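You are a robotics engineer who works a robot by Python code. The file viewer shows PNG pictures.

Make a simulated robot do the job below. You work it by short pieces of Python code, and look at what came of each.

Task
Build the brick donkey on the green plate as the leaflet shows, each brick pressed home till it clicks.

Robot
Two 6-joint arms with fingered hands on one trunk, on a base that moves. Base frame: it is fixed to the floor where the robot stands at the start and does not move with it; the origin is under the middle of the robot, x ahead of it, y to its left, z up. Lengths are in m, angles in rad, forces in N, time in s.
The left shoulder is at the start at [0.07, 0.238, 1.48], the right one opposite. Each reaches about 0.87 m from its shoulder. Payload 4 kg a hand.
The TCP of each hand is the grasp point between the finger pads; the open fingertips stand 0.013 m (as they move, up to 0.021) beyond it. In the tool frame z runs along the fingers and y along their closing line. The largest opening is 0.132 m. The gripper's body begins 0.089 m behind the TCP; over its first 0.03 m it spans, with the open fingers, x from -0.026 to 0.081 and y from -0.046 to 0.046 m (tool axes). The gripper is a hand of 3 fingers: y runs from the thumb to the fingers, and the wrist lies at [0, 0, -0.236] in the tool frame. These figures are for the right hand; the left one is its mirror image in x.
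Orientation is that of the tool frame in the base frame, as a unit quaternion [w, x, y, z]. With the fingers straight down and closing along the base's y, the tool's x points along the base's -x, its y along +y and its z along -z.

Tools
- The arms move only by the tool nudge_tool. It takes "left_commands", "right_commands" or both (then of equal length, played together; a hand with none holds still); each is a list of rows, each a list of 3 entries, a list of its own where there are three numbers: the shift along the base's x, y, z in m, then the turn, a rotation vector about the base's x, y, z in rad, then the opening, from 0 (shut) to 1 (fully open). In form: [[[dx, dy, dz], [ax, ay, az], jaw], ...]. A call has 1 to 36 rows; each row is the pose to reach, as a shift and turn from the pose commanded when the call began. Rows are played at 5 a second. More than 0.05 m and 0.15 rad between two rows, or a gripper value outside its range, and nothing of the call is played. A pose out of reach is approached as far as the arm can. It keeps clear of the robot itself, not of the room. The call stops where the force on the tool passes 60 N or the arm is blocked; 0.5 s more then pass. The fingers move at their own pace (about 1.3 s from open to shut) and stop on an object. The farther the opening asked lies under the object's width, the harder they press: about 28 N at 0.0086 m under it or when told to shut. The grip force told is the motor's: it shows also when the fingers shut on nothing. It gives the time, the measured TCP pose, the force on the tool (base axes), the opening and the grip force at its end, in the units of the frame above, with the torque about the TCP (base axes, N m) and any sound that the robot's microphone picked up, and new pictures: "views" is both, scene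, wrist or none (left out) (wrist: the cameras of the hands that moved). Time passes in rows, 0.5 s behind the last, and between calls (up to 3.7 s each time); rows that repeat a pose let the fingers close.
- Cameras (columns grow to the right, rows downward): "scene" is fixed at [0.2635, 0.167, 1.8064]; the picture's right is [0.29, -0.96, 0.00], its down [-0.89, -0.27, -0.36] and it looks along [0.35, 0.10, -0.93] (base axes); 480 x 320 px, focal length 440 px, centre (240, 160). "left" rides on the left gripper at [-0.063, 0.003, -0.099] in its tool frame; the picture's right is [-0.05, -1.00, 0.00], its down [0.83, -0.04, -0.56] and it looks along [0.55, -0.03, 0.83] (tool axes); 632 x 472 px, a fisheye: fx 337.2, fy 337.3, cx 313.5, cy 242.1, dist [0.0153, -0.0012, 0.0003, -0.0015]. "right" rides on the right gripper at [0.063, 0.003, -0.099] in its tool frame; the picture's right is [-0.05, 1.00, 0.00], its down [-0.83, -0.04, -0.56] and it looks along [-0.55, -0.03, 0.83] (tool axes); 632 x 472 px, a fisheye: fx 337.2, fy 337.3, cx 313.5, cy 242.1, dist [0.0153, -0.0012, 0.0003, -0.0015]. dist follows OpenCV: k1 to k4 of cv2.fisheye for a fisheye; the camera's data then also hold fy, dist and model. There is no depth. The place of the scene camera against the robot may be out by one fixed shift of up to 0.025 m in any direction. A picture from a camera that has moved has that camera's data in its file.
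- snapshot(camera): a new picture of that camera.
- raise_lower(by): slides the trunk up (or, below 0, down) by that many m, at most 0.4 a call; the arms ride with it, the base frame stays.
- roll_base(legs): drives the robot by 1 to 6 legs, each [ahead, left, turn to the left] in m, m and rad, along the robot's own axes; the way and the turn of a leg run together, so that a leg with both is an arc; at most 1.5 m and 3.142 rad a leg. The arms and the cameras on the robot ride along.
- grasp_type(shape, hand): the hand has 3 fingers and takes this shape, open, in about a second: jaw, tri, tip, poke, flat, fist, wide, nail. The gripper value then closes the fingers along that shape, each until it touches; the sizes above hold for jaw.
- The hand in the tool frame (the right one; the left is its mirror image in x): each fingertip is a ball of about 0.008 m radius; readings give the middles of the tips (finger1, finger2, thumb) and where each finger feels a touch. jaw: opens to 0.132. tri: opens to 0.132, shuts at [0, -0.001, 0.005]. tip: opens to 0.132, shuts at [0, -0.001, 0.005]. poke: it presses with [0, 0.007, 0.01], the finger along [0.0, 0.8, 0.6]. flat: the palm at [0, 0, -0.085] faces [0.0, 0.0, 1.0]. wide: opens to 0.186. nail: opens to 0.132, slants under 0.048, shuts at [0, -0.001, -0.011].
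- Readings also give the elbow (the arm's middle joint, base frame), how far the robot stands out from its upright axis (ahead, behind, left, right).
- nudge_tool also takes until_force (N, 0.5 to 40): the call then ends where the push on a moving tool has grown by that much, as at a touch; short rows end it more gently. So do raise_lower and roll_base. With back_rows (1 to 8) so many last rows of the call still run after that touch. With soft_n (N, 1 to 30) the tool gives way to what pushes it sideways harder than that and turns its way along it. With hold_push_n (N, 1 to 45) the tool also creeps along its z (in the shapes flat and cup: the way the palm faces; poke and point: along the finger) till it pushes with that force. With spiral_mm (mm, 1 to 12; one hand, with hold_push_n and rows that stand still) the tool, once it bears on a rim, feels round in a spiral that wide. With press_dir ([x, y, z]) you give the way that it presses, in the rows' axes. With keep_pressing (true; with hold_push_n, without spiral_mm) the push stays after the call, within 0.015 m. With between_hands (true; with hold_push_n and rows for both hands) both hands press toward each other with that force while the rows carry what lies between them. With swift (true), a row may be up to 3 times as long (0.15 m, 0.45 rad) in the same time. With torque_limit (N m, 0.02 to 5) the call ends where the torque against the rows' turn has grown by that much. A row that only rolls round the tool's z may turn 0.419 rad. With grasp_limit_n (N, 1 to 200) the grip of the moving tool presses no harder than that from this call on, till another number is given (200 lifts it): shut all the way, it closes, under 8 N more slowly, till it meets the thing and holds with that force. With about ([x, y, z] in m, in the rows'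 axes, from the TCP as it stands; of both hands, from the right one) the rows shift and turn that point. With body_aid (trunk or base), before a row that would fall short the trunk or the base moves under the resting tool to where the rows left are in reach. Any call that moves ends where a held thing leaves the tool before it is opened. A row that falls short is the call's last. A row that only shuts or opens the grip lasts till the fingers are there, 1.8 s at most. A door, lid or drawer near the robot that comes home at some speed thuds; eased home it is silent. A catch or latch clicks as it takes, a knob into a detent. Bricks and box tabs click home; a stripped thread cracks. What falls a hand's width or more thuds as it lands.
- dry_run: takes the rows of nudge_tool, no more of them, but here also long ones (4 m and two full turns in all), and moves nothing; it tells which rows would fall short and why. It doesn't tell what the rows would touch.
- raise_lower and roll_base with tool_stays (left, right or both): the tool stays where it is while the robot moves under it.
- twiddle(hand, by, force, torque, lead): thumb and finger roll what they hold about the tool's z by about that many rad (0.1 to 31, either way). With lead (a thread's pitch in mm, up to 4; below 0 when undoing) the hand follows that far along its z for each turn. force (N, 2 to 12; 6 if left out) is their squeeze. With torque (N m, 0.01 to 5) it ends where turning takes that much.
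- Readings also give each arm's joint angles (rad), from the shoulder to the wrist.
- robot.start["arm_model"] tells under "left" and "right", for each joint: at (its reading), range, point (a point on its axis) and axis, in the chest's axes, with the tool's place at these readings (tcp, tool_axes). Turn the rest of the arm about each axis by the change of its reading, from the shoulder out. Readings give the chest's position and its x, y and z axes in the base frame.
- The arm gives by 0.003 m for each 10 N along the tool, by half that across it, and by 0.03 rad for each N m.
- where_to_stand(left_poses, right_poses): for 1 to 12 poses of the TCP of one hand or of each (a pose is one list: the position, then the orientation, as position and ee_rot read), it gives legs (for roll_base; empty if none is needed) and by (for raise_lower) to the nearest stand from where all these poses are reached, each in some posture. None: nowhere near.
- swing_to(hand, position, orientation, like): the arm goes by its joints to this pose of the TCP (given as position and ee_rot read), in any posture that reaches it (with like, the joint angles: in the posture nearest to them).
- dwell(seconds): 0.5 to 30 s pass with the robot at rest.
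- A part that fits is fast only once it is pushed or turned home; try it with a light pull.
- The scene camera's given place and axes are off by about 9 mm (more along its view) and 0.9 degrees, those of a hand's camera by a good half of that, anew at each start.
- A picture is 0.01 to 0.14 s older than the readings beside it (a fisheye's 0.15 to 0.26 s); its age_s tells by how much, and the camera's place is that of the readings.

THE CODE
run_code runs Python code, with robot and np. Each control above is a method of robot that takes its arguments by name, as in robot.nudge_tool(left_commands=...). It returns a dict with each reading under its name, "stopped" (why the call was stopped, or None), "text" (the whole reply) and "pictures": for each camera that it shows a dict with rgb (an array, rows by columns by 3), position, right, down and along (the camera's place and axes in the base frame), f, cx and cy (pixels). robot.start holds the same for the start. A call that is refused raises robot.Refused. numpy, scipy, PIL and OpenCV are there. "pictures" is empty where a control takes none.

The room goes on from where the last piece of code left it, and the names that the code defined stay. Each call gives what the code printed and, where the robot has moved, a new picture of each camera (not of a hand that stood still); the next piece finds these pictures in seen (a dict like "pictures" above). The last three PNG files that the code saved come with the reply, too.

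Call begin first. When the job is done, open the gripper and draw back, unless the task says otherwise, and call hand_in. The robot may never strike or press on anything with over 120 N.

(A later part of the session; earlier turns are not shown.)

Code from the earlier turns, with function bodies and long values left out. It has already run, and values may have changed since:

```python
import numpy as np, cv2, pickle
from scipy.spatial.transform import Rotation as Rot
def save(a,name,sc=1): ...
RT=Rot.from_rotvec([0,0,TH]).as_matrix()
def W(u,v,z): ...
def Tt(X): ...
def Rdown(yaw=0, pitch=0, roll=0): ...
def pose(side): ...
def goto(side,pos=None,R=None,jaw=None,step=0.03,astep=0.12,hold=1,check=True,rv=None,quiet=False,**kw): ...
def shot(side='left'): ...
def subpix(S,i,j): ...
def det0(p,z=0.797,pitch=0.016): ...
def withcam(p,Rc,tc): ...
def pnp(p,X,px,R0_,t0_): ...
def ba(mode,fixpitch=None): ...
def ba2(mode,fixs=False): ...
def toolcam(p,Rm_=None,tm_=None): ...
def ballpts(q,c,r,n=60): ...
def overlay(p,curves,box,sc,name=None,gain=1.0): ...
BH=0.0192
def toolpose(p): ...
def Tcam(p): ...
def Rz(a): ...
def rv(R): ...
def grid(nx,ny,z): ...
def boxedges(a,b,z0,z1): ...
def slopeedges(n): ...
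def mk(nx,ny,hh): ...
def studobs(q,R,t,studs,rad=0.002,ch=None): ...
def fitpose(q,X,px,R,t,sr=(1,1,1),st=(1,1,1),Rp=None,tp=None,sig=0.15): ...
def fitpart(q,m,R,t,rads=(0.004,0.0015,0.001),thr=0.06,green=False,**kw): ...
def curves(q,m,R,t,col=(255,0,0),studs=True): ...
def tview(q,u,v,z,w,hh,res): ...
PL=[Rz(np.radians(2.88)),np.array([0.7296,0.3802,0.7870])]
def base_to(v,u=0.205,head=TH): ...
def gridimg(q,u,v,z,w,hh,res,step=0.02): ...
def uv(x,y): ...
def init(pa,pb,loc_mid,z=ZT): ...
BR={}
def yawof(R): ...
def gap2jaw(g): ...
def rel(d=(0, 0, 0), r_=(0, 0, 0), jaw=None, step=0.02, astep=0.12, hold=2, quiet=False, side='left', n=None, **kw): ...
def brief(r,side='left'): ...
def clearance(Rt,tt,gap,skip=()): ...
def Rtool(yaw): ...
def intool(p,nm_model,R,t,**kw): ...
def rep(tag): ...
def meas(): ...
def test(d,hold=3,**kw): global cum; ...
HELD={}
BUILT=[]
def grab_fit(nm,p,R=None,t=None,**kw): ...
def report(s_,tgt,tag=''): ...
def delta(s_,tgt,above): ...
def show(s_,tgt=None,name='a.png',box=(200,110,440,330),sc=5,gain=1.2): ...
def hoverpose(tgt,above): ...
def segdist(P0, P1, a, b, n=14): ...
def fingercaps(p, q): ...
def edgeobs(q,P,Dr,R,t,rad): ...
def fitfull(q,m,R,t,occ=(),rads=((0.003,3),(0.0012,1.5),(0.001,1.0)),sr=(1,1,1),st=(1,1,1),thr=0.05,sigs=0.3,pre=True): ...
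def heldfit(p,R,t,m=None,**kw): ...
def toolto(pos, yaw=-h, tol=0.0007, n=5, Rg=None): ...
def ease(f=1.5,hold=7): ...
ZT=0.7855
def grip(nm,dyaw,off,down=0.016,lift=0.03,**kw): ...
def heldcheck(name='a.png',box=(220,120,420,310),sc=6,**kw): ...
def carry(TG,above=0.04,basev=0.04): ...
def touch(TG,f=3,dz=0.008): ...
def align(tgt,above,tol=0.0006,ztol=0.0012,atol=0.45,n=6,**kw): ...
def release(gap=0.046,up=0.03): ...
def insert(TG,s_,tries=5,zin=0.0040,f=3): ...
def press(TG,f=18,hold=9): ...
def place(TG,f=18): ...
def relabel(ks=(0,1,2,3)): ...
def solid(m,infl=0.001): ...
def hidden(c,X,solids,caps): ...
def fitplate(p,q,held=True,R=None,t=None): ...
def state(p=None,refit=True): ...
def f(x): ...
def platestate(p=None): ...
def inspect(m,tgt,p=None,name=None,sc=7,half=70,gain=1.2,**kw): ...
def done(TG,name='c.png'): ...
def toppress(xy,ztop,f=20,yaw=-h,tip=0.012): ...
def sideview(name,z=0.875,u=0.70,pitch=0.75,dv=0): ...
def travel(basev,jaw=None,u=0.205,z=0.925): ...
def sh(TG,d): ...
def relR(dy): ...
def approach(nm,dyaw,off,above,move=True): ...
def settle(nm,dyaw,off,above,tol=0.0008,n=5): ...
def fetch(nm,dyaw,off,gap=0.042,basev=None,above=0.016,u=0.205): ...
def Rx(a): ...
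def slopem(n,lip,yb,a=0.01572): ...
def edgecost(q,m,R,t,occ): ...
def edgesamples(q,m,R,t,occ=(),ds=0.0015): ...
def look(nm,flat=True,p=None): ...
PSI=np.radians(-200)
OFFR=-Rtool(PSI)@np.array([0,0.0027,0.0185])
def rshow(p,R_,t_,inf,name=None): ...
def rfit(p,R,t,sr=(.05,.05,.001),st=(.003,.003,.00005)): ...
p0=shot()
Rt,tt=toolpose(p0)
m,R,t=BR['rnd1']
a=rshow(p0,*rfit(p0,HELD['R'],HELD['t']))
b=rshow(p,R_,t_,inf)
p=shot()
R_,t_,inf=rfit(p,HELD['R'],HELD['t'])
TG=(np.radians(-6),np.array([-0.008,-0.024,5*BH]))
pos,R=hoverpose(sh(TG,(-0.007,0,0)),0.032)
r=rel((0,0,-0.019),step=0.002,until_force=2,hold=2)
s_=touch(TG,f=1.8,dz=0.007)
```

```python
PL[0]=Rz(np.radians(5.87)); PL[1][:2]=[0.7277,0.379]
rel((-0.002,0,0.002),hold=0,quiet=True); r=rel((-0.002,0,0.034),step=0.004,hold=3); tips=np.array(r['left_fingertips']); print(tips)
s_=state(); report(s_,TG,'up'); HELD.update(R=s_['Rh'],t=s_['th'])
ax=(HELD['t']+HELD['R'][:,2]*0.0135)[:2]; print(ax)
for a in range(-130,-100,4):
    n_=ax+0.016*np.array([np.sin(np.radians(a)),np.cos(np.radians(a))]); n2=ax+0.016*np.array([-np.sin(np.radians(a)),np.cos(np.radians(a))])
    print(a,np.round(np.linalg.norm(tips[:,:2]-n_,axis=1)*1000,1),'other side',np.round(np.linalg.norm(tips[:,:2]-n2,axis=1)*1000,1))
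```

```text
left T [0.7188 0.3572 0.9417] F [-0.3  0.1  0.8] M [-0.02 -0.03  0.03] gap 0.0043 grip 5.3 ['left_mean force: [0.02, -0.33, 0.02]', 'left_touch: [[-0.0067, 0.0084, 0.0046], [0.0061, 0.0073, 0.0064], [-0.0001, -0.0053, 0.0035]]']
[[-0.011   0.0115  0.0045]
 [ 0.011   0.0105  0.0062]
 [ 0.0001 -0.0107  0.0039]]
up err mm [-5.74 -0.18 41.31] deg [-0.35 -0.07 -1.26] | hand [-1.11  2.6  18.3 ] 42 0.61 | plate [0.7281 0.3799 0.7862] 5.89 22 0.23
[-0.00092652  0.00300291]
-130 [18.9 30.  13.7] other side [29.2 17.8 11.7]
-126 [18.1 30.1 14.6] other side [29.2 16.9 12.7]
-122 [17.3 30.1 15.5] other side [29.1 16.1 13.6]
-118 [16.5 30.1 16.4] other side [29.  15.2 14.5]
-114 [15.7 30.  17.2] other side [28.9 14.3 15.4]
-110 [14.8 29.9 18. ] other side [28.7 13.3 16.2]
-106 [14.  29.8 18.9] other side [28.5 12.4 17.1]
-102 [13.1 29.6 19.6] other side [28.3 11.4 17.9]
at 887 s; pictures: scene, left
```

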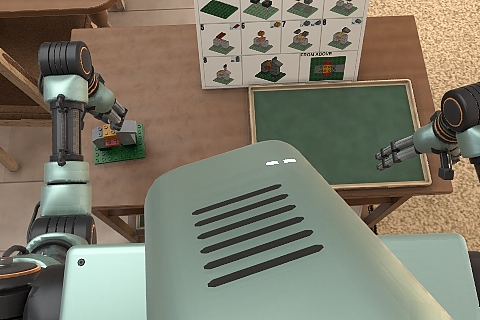

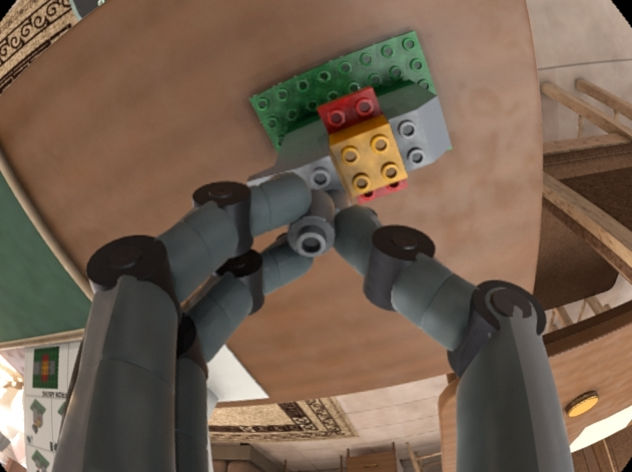

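```python
rows=[[[0,0,0],[0,0,np.radians(234.8)*i/36],0.0] for i in range(1,37)]
print(robot.dry_run(left_commands=rows)['text'])
rel(r_=(0,0,np.radians(117.4)),astep=0.1,hold=0,quiet=True)
r=rel(r_=(0,0,np.radians(117.4)),astep=0.1,hold=3); print(r['left_joint angles'])
TG=(np.radians(227.5),np.array([-0.008,-0.024,5*BH]))
s_=align(sh(TG,(-0.005,0,0)),0.029,tol=0.001,n=4,atol=1.2)
show(s_,TG,box=(230,130,400,300),sc=6,gain=1.4)
```

```text
every row is in reach
left fingertips at the last pose, as now bent (base frame): [[0.558, 0.591, 0.938], [0.545, 0.57, 0.937], [0.57, 0.567, 0.938]]
left T [0.7169 0.3587 0.941 ] F [0.1 1.1 0. ] M [0.03 0.01 0.01] gap 0.0039 grip 5.1 ['left_mean force: [-0.38, 0.22, 0.07]', 'left_touch: [[-0.0067, 0.0078, 0.0056], [0.0059, 0.0074, 0.0059], [-0.0011, -0.0046, 0.0049]]']
[0.346, 0.19, 0.0, 1.501, 0.159, -1.887, 2.142]
align err mm [-0.24  7.11 41.39] deg [-0.11  0.06 -0.14] | hand [-1.45  2.63 18.3 ] 44 0.36 | plate [0.7268 0.3795 0.7865] 5.9 19 0.15
align err mm [-0.56 -0.67 28.81] deg [-0.    0.15 -0.28] | hand [-1.45  2.65 18.32] 43 0.35 | plate [0.727  0.379  0.7866] 5.93 19 0.21
at 898 s; pictures: scene, left, a.png
```

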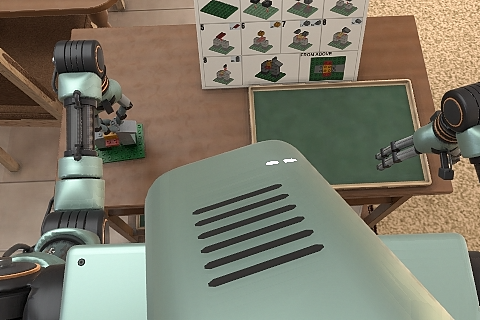

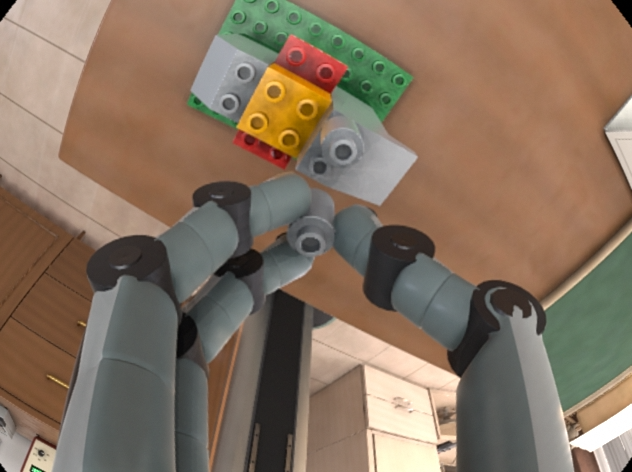

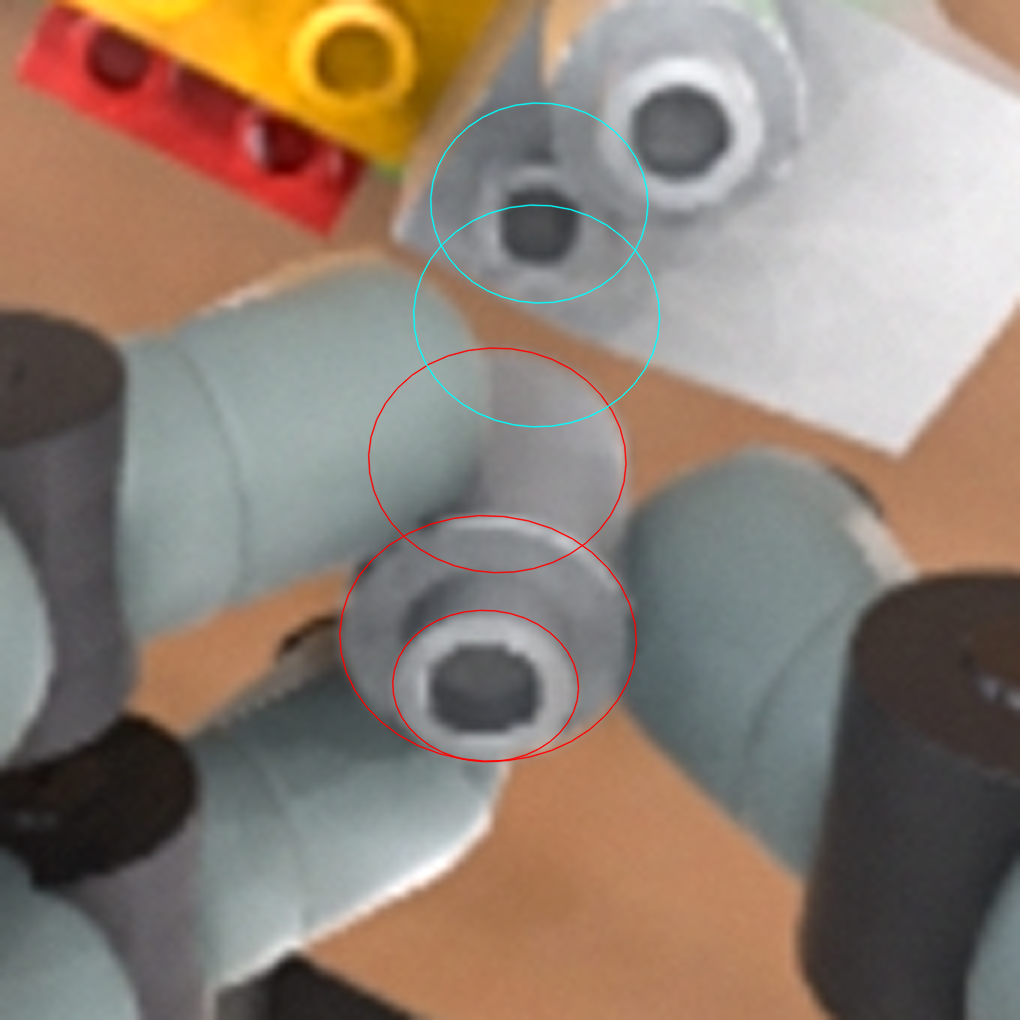

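```python
s_=state(); report(s_,TG,'now')
r=rel((0,0,-0.019),step=0.002,until_force=2,hold=2)
s_=state(); report(s_,TG,'low')
print(yawof(s_['Rp'])*180/np.pi, s_['tp'])
show(s_,TG)
```

```text
now err mm [-5.58 -0.68 28.82] deg [-0.02  0.22 -0.28] | hand [-1.42  2.64 18.32] 43 0.29 | plate [0.727  0.379  0.7866] 5.93 19 0.22
left T [0.7189 0.352  0.9116] F [-0.4  0.4  0.5] M [-0.    0.05  0.02] gap 0.0039 grip 5.0 ['left_mean force: [-0.24, 0.52, -0.51]', 'left_touch: [[-0.0074, 0.0083, 0.0057], [0.0059, 0.007, 0.0061], [-0.0014, -0.0056, 0.0039]]']
low err mm [-4.89  0.49 10.57] deg [-0.06  0.07 -0.31] | hand [-1.45  2.62 18.31] 43 0.45 | plate [0.7275 0.3789 0.7862] 5.98 19 0.18
5.9846590495057885 [0.72751183 0.37885276 0.78616359]
at 901 s; pictures: scene, left, a.png
```

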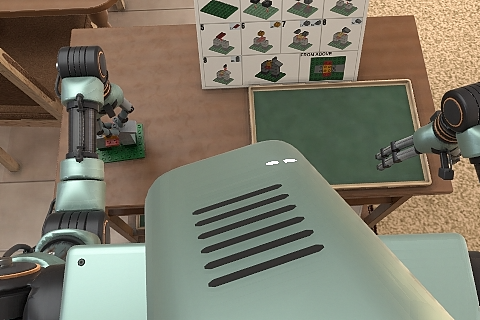

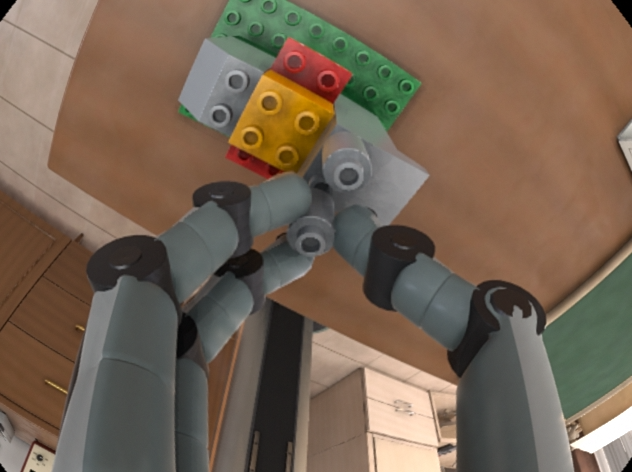

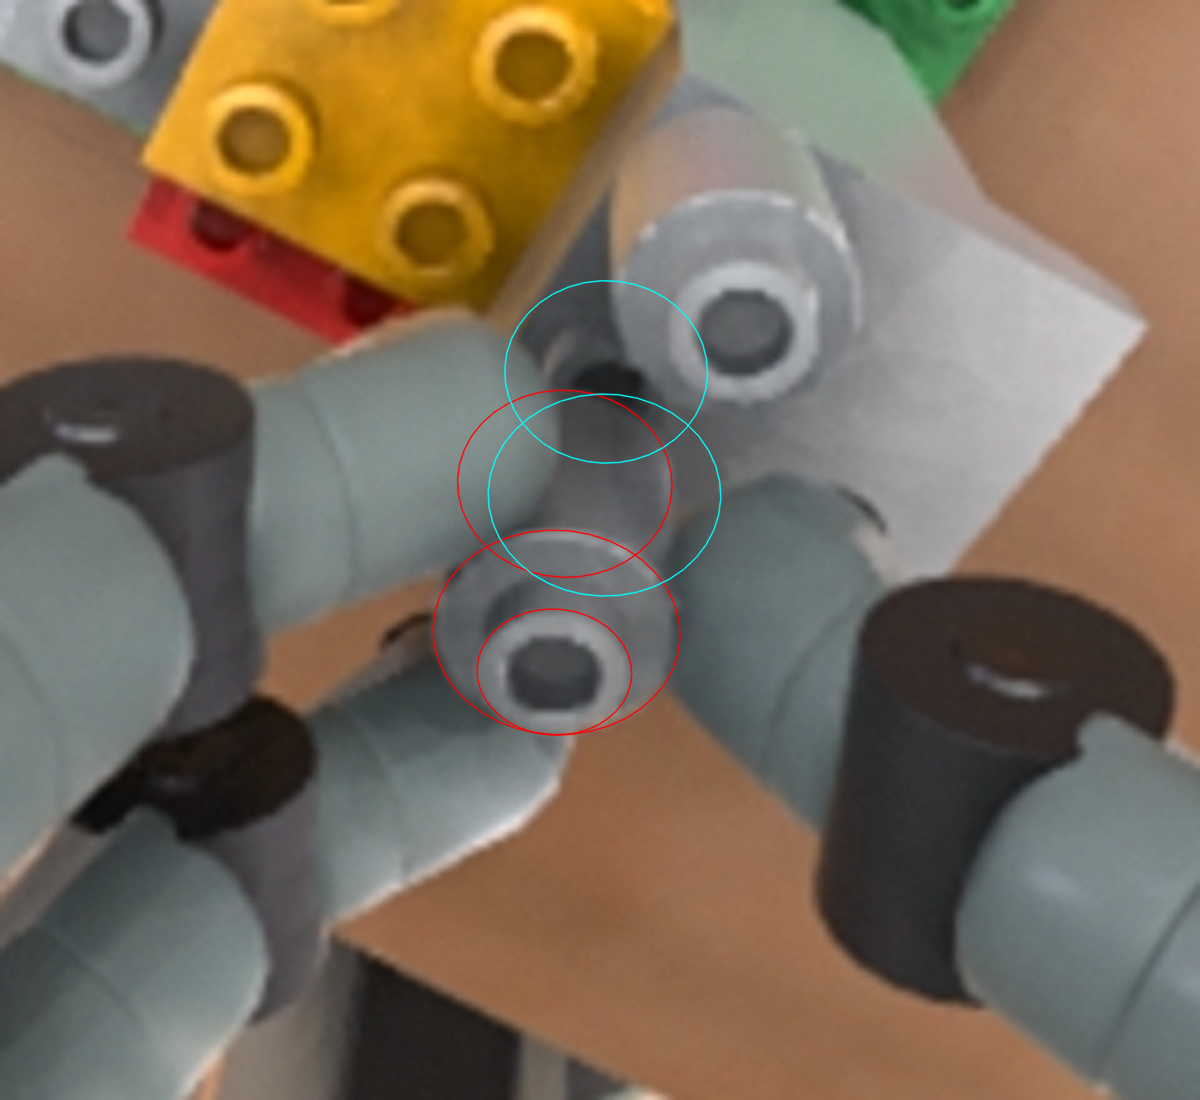

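```python
s_=align(sh(TG,(-0.0025,0,0)),0.0075,tol=0.001,n=3,atol=1.2)
print('--')
s_=align(sh(TG,(-0.0003,0,0)),0.0062,n=5,atol=1.2,tol=0.0005)
report(s_,TG,'final')
show(s_,TG)
```

```text
align err mm [-2.4   0.49 10.56] deg [-0.08  0.07 -0.3 ] | hand [-1.45  2.62 18.31] 43 0.43 | plate [0.7275 0.3789 0.7862] 5.98 19 0.19
align err mm [ 0.26 -0.76  8.47] deg [-0.04 -0.14 -0.3 ] | hand [-1.51  2.62 18.3 ] 37 0.47 | plate [0.7274 0.3793 0.7864] 5.93 19 0.15
--
align err mm [-1.96 -0.74  8.45] deg [-0.02 -0.16 -0.3 ] | hand [-1.51  2.63 18.31] 37 0.44 | plate [0.7274 0.3793 0.7864] 5.93 19 0.15
align err mm [-0.72  0.79  6.77] deg [ 0.07 -0.18 -0.32] | hand [-1.53  2.68 18.31] 38 0.45 | plate [0.7273 0.3789 0.7864] 5.96 18 0.15
align err mm [-0.07  0.03  6.13] deg [-0.26 -0.36 -0.28] | hand [-1.53  2.51 18.3 ] 39 0.53 | plate [0.7269 0.379  0.786 ] 5.95 18 0.19
final err mm [-0.37  0.03  6.13] deg [-0.26 -0.36 -0.28] | hand [-1.53  2.51 18.3 ] 39 0.53 | plate [0.7269 0.379  0.786 ] 5.95 18 0.19
at 904 s; pictures: scene, left, a.png
```

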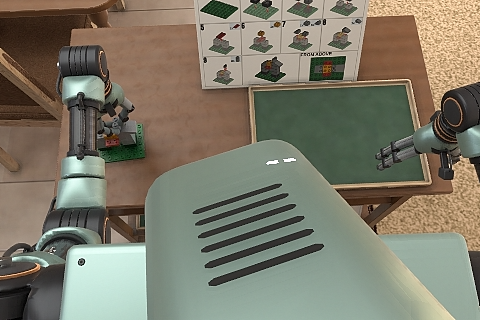

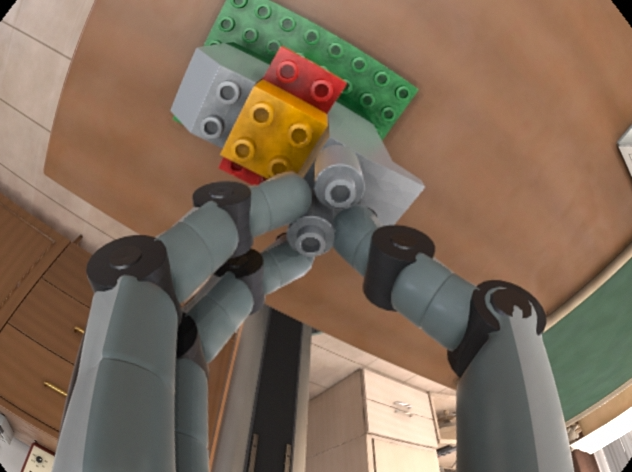

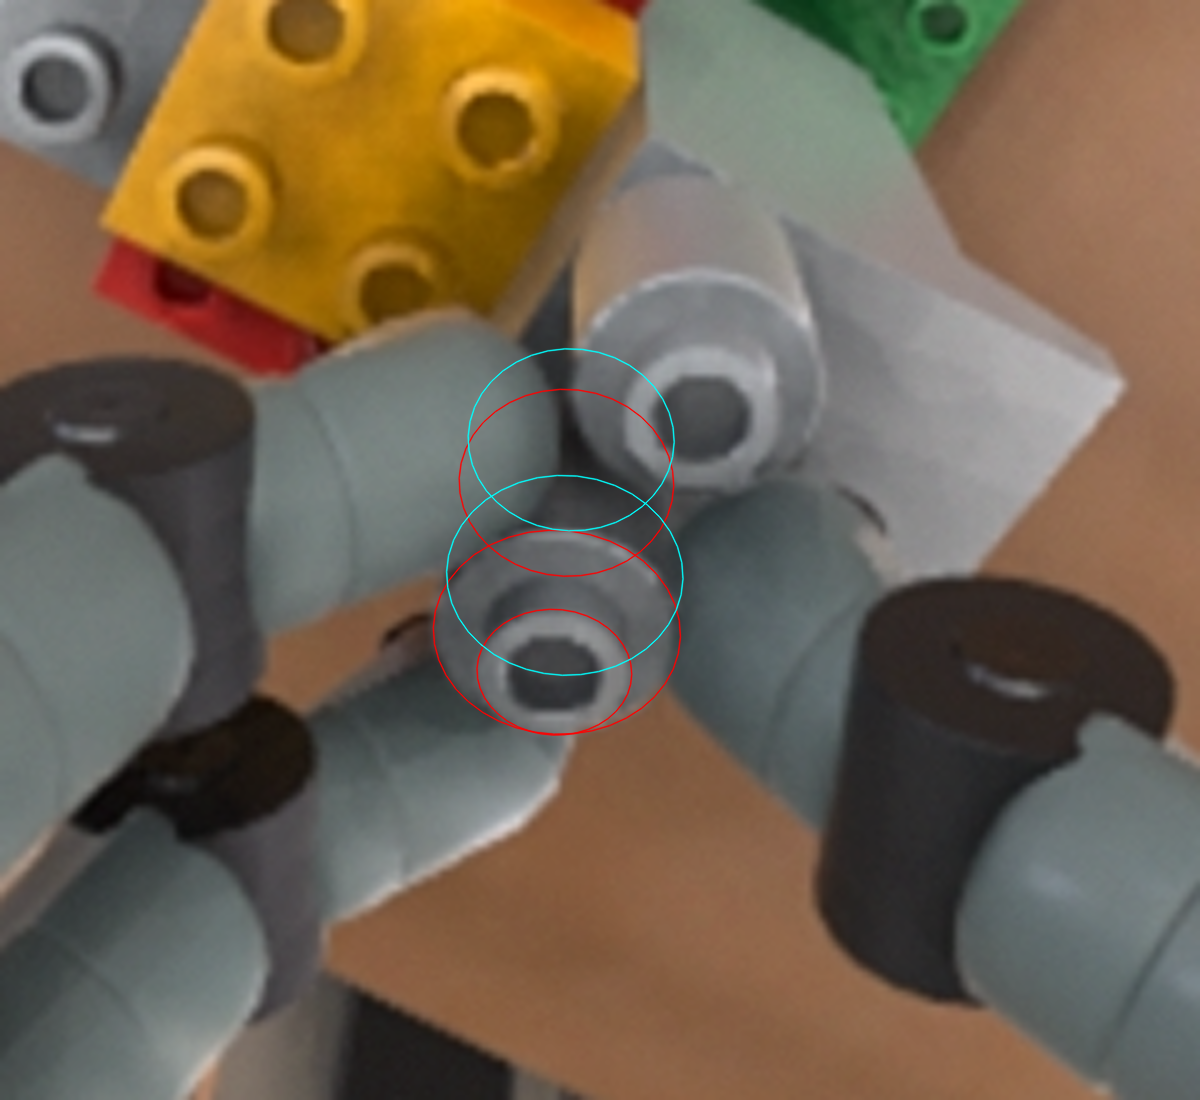

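```python
s_=touch(TG,f=1.8,dz=0.007)
show(s_,TG)
```

```text
left T [0.7226 0.3509 0.9044] F [-1.  -0.7 -0.8] M [-0.05 -0.   -0.03] gap 0.004 grip 5.3 ['left_touch: [[-0.0065, 0.0071, 0.0049], [0.0062, 0.0062, 0.0059], [-0.0004, -0.005, 0.0056]]', "stopped in row 7 (left hand): the force on the tool changed by as much as was asked; the commanded pose now lies on the row's line, as far along as the tool got"]
touch err mm [ 0.03 -0.12  3.55] deg [-0.22 -0.21 -0.22] | hand [-1.39  2.44 18.31] 36 0.69 | plate [0.7274 0.3788 0.7863] 5.94 18 0.19
at 906 s; pictures: scene, left, a.png
```

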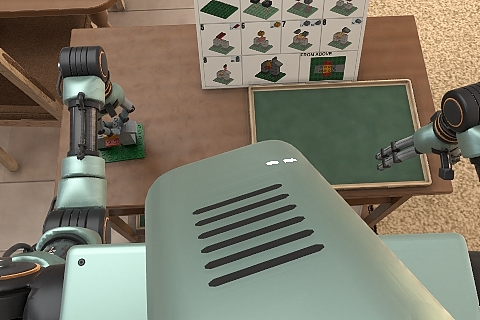

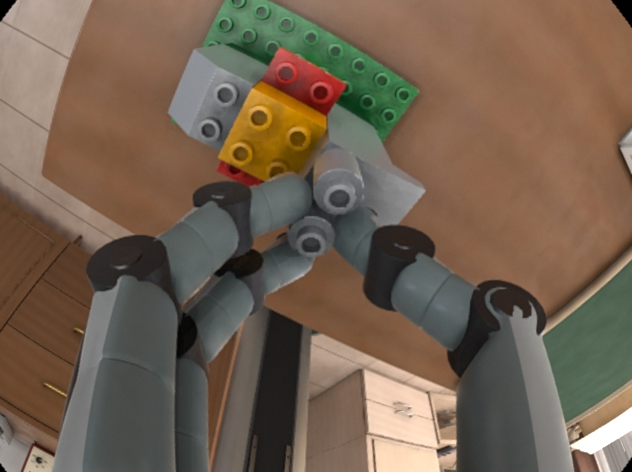

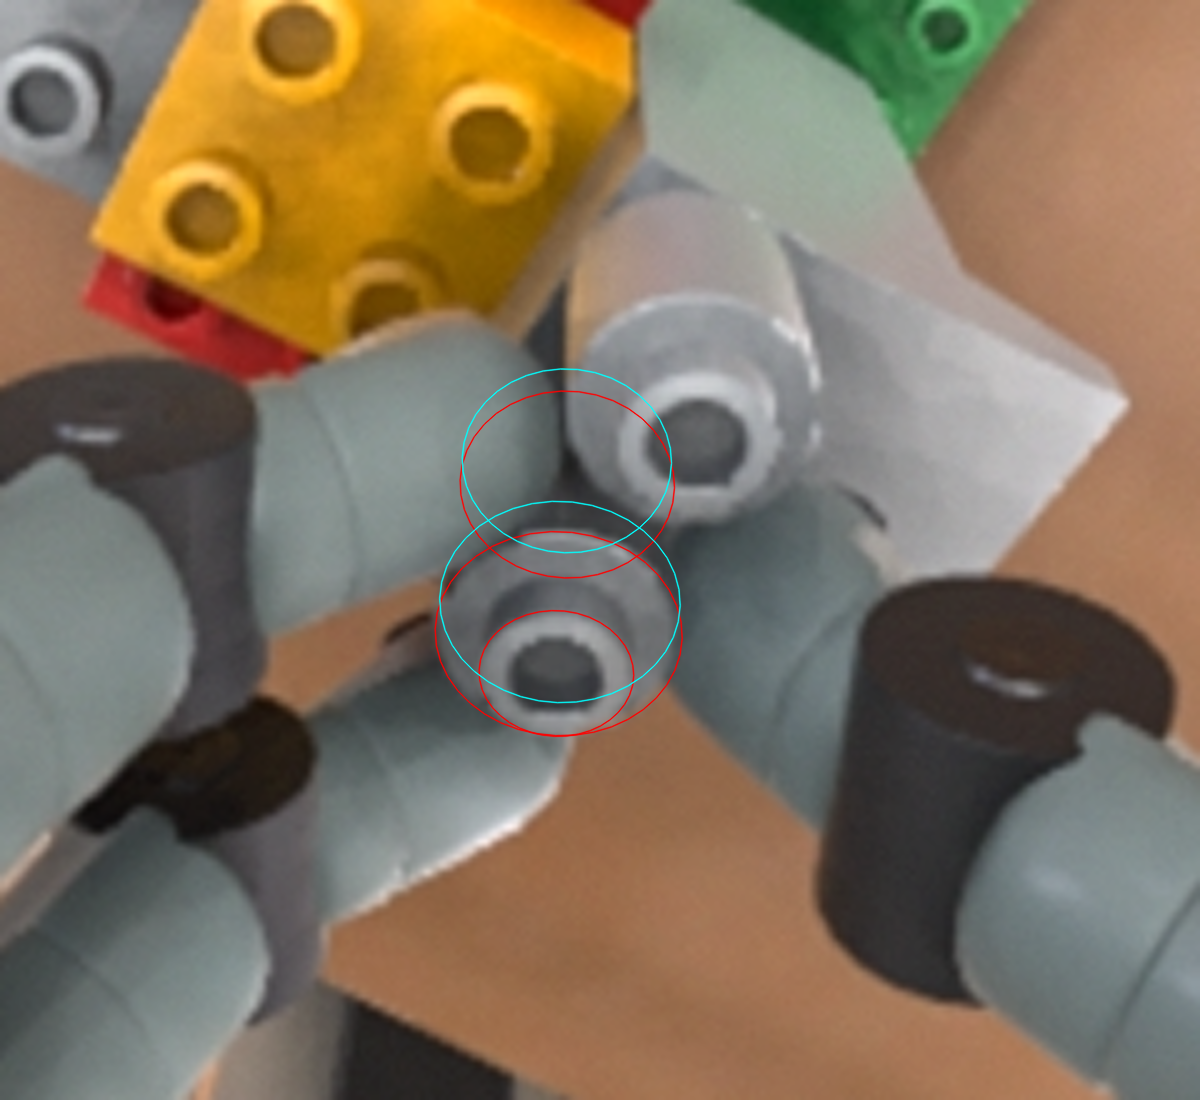

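```python
HKW=dict(sr=(.02,.02,.001),st=(.001,.001,.001))
r,s_=press(TG,7,hold=8)
print(r['text'][-900:])
show(s_,TG)
```

```text
left T [0.7239 0.3514 0.8996] F [-1.   1.   6.8] M [-0.04  0.04  0.  ] gap 0.0044 grip 7.6 ['left_mean force: [-0.42, 0.36, 4.62]', 'left_touch: [[-0.0069, 0.0082, 0.0043], [0.006, 0.0063, 0.0059], [-0.0015, -0.004, 0.0042]]', 'heard: click']
pressed err mm [-0.08 -0.05 -0.61] deg [ 0.44 -0.75 -0.27] | hand [-1.16  2.82 18.26] 34 0.39 | plate [0.7271 0.3789 0.7865] 6.03 18 0.17
[0.351, 0.155, 0.0, 1.361, 0.119, -1.752, 2.126]
left_elbow: [0.2906, 0.4394, 1.1237]
right_position: [0.6437, -0.089, 0.9813]
right_ee_rot: [-0.002, -0.156, 0.988, 0.001]
right_wrist_force: [-0.3, 0.0, 1.0]
right_mean force: [-0.04, -0.09, -0.12]
right_ft_torque: [-0.02, 0.01, -0.03]
right_finger_gap: 0.1318
right_grip_force: 0.0
right_shape: jaw
right_fingertips: [[0.0119, 0.0742, 0.0046], [-0.0115, 0.0738, 0.0051], [0.0003, -0.0746, 0.0043]]
right_joint angles: [-0.093, 0.571, 0.0, 2.053, 0.616, -1.883, -1.286]
right_elbow: [0.3885, -0.2667, 1.1366]
left joints allow a turn about the tool's z of: [5.061, -0.873]
trunk travel left (down, up): [-0.855, 0.085]
robot x, y, heading: [0.1814, 0.1029, 0.325]
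stands out: [0.596, 0.262, 0.379, 0.468]
chest position: [0.1772, 0.1214, 1.4117]
chest axes: [[0.9474, 0.3201, -0.001], [-0.32, 0.9473, -0.0135], [-0.0034, 0.0131, 0.9999]]
heard: click
at 908 s; pictures: scene, left, a.png
```

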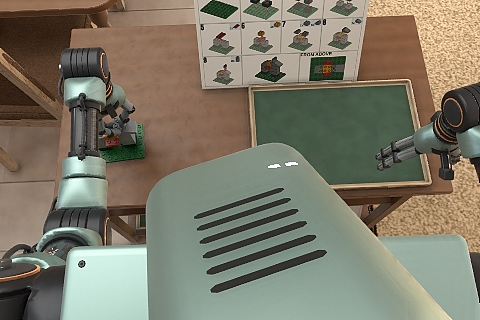

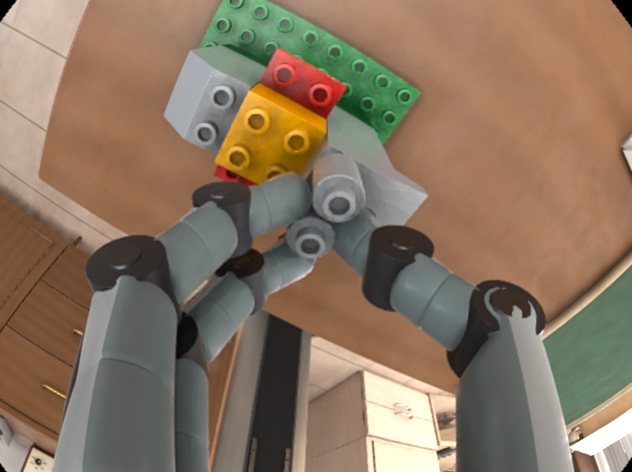

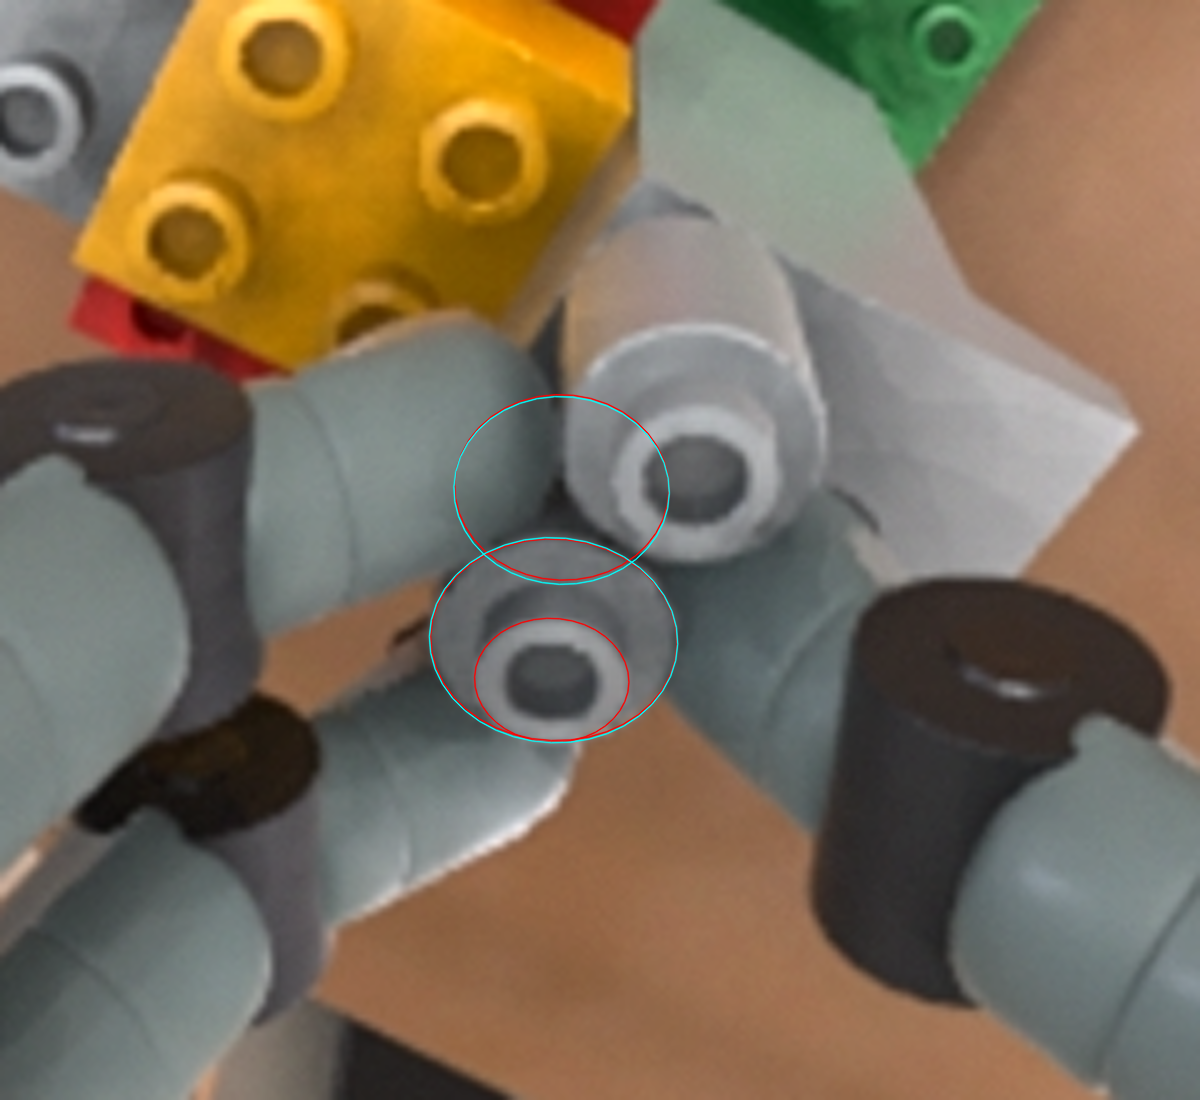

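```python
r=ease(1.0,hold=6); brief(r)
r=rel(jaw=gap2jaw(0.026),hold=4)
r=rel((0,0,0.045),step=0.004,hold=3)
done(TG)
```

```text
left T [0.7227 0.3516 0.9005] F [ 2.  -0.3  1.5] M [-0.03 -0.01  0.02] gap 0.0042 grip 7.4 ['left_mean force: [0.16, 0.17, 2.46]', 'left_touch: [[-0.0068, 0.0091, 0.006], [0.006, 0.0058, 0.0059], [-0.0009, -0.005, 0.0036]]']
left T [0.7232 0.3506 0.9008] F [-1.5 -0.4  0.7] M [0.02 0.02 0.01] gap 0.0255 grip 0.0 ['left_mean force: [-0.1, -0.24, 0.35]']
left T [0.7235 0.3509 0.945 ] F [-0.2 -0.3 -0.3] M [-0.   -0.01 -0.02] gap 0.0254 grip 0.0 ['left_mean force: [0.09, -0.11, 0.23]']
at 915 s; pictures: scene, left, c.png
```

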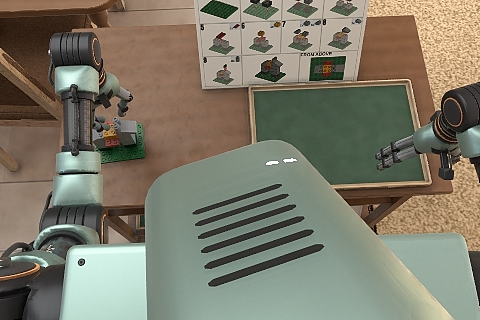

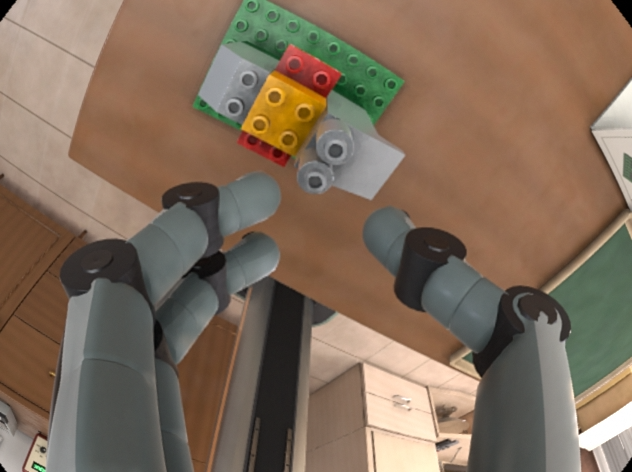

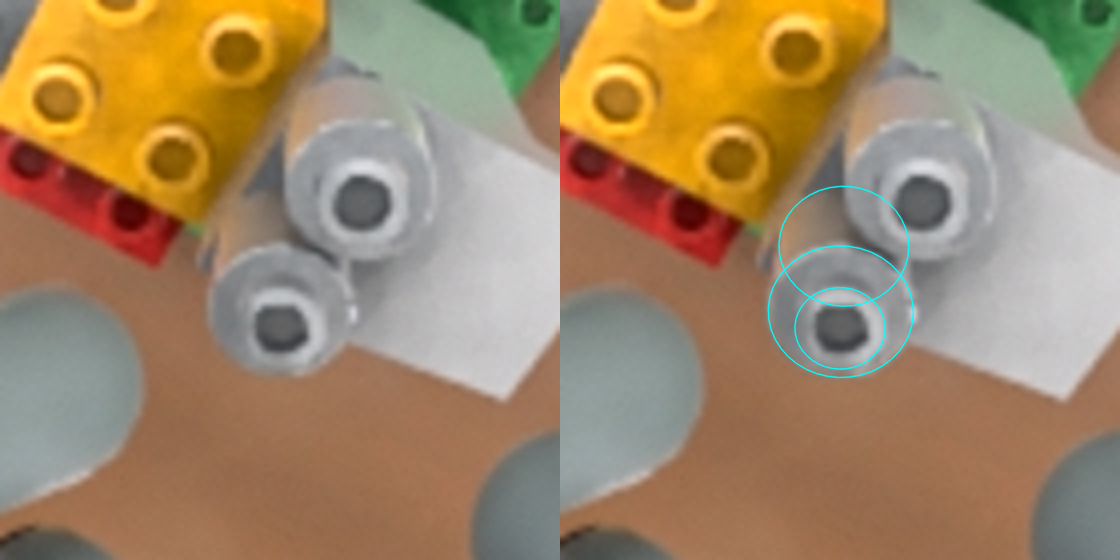

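```python
r=rel((0,0,0.015),jaw=1.0,hold=6,grasp_limit_n=200)
r=rel(r_=(0,0,-np.radians(123)),hold=2)
print(r['left_joint angles'] if 'left_joint angles' in r else r.keys())
r=rel((-0.03,0.03,0),r_=(0,0,-np.radians(80)),hold=2)
```

```text
left T [0.7229 0.3504 0.9603] F [-0.1 -0.2 -0.2] M [ 0.02 -0.02  0.  ] gap 0.1315 grip 0.1 ['left_mean force: [0.0, 0.13, -0.05]']
left T [0.7238 0.3521 0.9608] F [-0.3 -0.4  1. ] M [ 0.01 -0.01  0.03] gap 0.1315 grip 0.0 ['left_mean force: [-0.16, 0.7, 0.35]']
[0.325, 0.182, 0.0, 1.59, 0.148, -1.883, 0.007]
left T [0.692  0.3824 0.9605] F [0.3 0.1 0.3] M [-0.01 -0.02 -0.05] gap 0.1315 grip 0.0 ['left_mean force: [-0.24, 0.09, -0.03]']
at 923 s; pictures: scene, left
```

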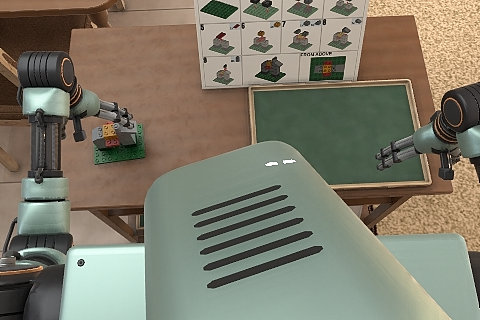

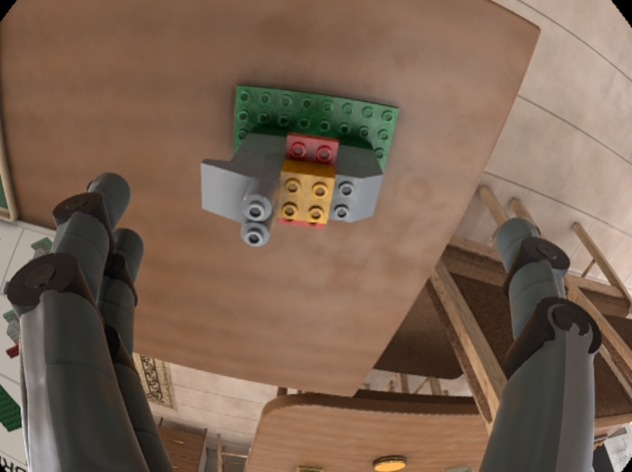

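```python
p=sideview('a.png',z=0.915,u=0.675,pitch=0.75)
q=Tcam(p)
```

```text
at 926 s; pictures: scene, left, a.png, o_a.png
```

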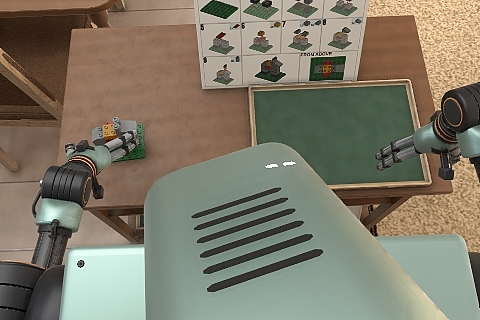

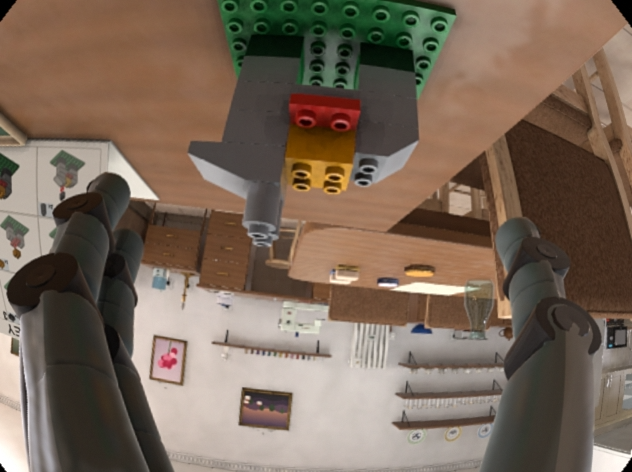

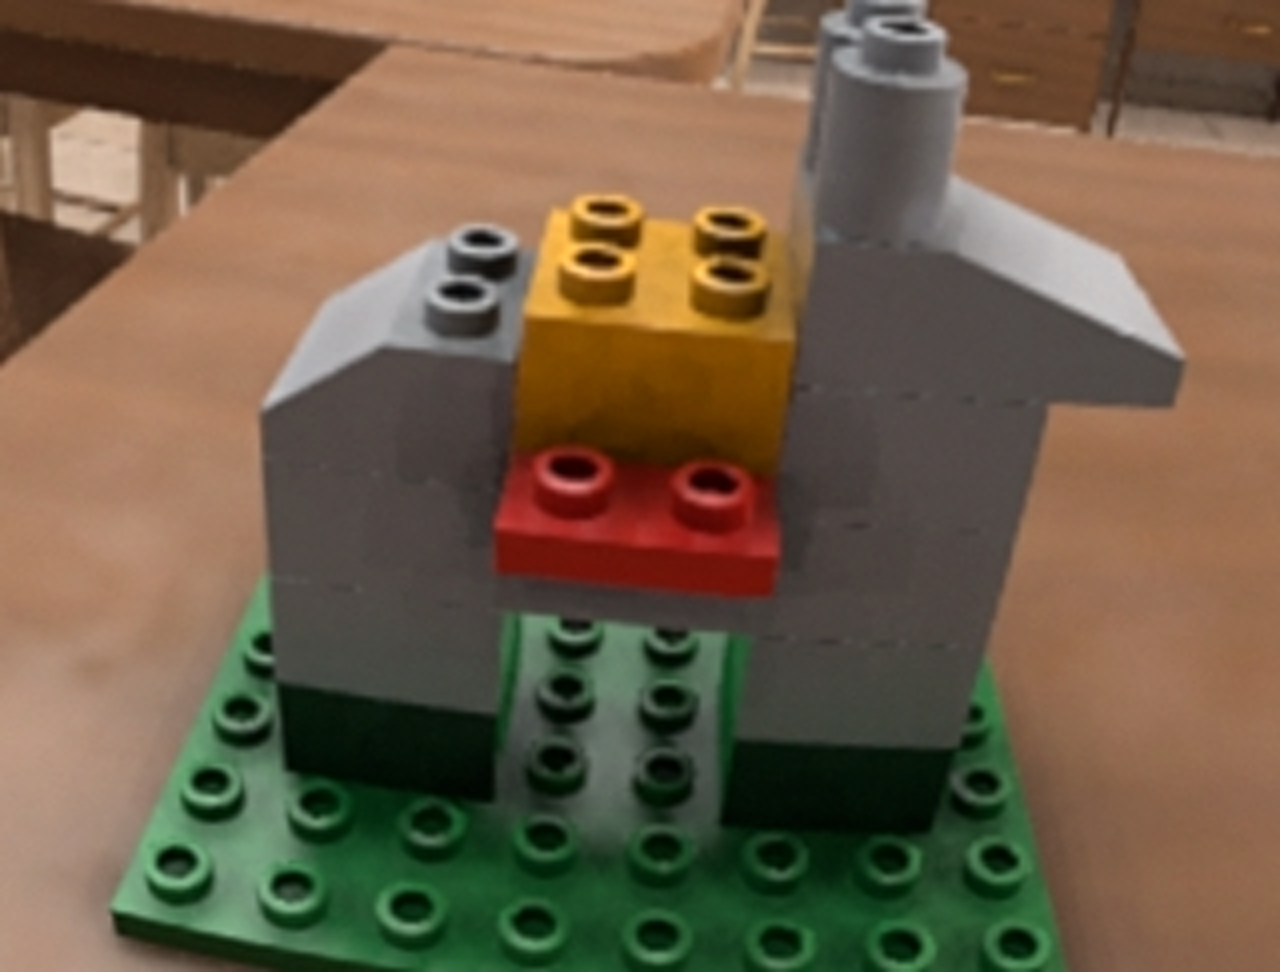

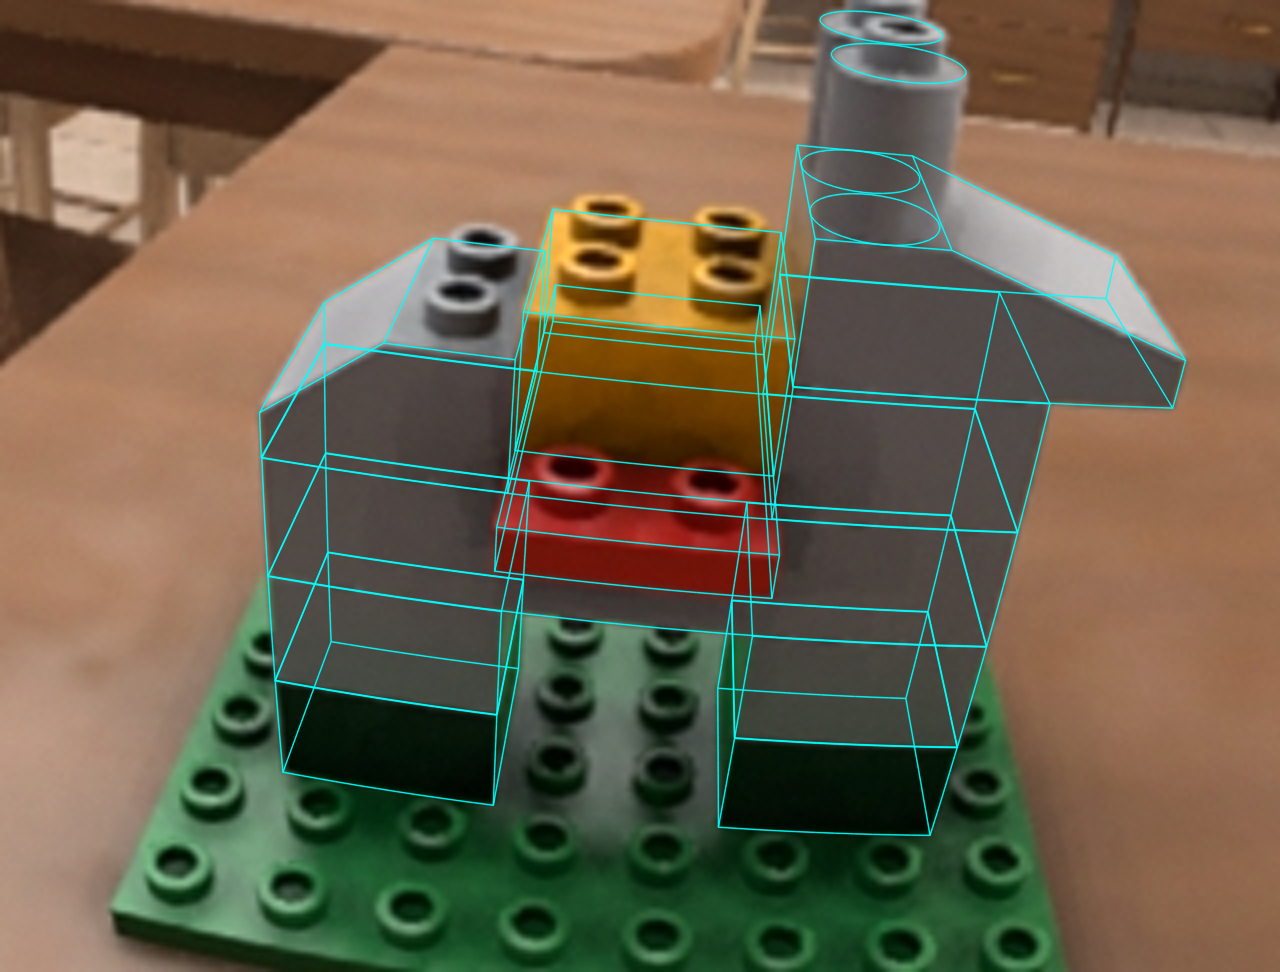

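```python
r=goto('left',W(0.62,0.36,0.99),Rdown(-np.pi+yawof(PL[0]),0.25),jaw=1.0,hold=4)
from PIL import Image
import os,glob
print(sorted(glob.glob('*.png')))
ps=robot.snapshot(camera='scene')['pictures']['scene']
im=Image.fromarray(ps['rgb'])
a=im.crop((190,0,370,95)).resize((1260,665),Image.BICUBIC); a.save('leaf_final.png')
b=im.crop((70,100,170,180)).resize((800,640),Image.BICUBIC); b.save('don_final.png')
print([(m,round(np.degrees(t[0])),np.round(t[1]*1000,1).tolist()) for m,t in BUILT])
```

```text
left T [0.6189 0.3597 0.9915] F [ 0.1 -0.3 -1. ] M [ 0.01 -0.03  0.02] gap 0.1315 grip 0.1 ['left_mean force: [0.12, -0.39, -0.06]']
['a.png', 'b.png', 'c.png', 'o_a.png', 'r.png', 'scene.png']
[('b22', 0, [0.0, 32.0, 0.0]), ('b22', 0, [0.0, -32.0, 0.0]), ('b22', 0, [0.0, 32.0, 19.2]), ('b22', 0, [0.0, -32.0, 19.2]), ('b26', 0, [0.0, 0.0, 38.4]), ('p42', 0, [0.0, 0.0, 57.6]), ('b22', 0, [0.0, 0.0, 64.0]), ('b22', 0, [0.0, -32.0, 57.6]), ('s2', 180, [0.0, 32.0, 57.6]), ('s3', 0, [0.0, -40.0, 76.8]), ('rnd', -8, [8.0, -24.0, 96.0]), ('rnd', 228, [-8.0, -24.0, 96.0])]
at 928 s; pictures: scene, left, leaf_final.png, don_final.png
```

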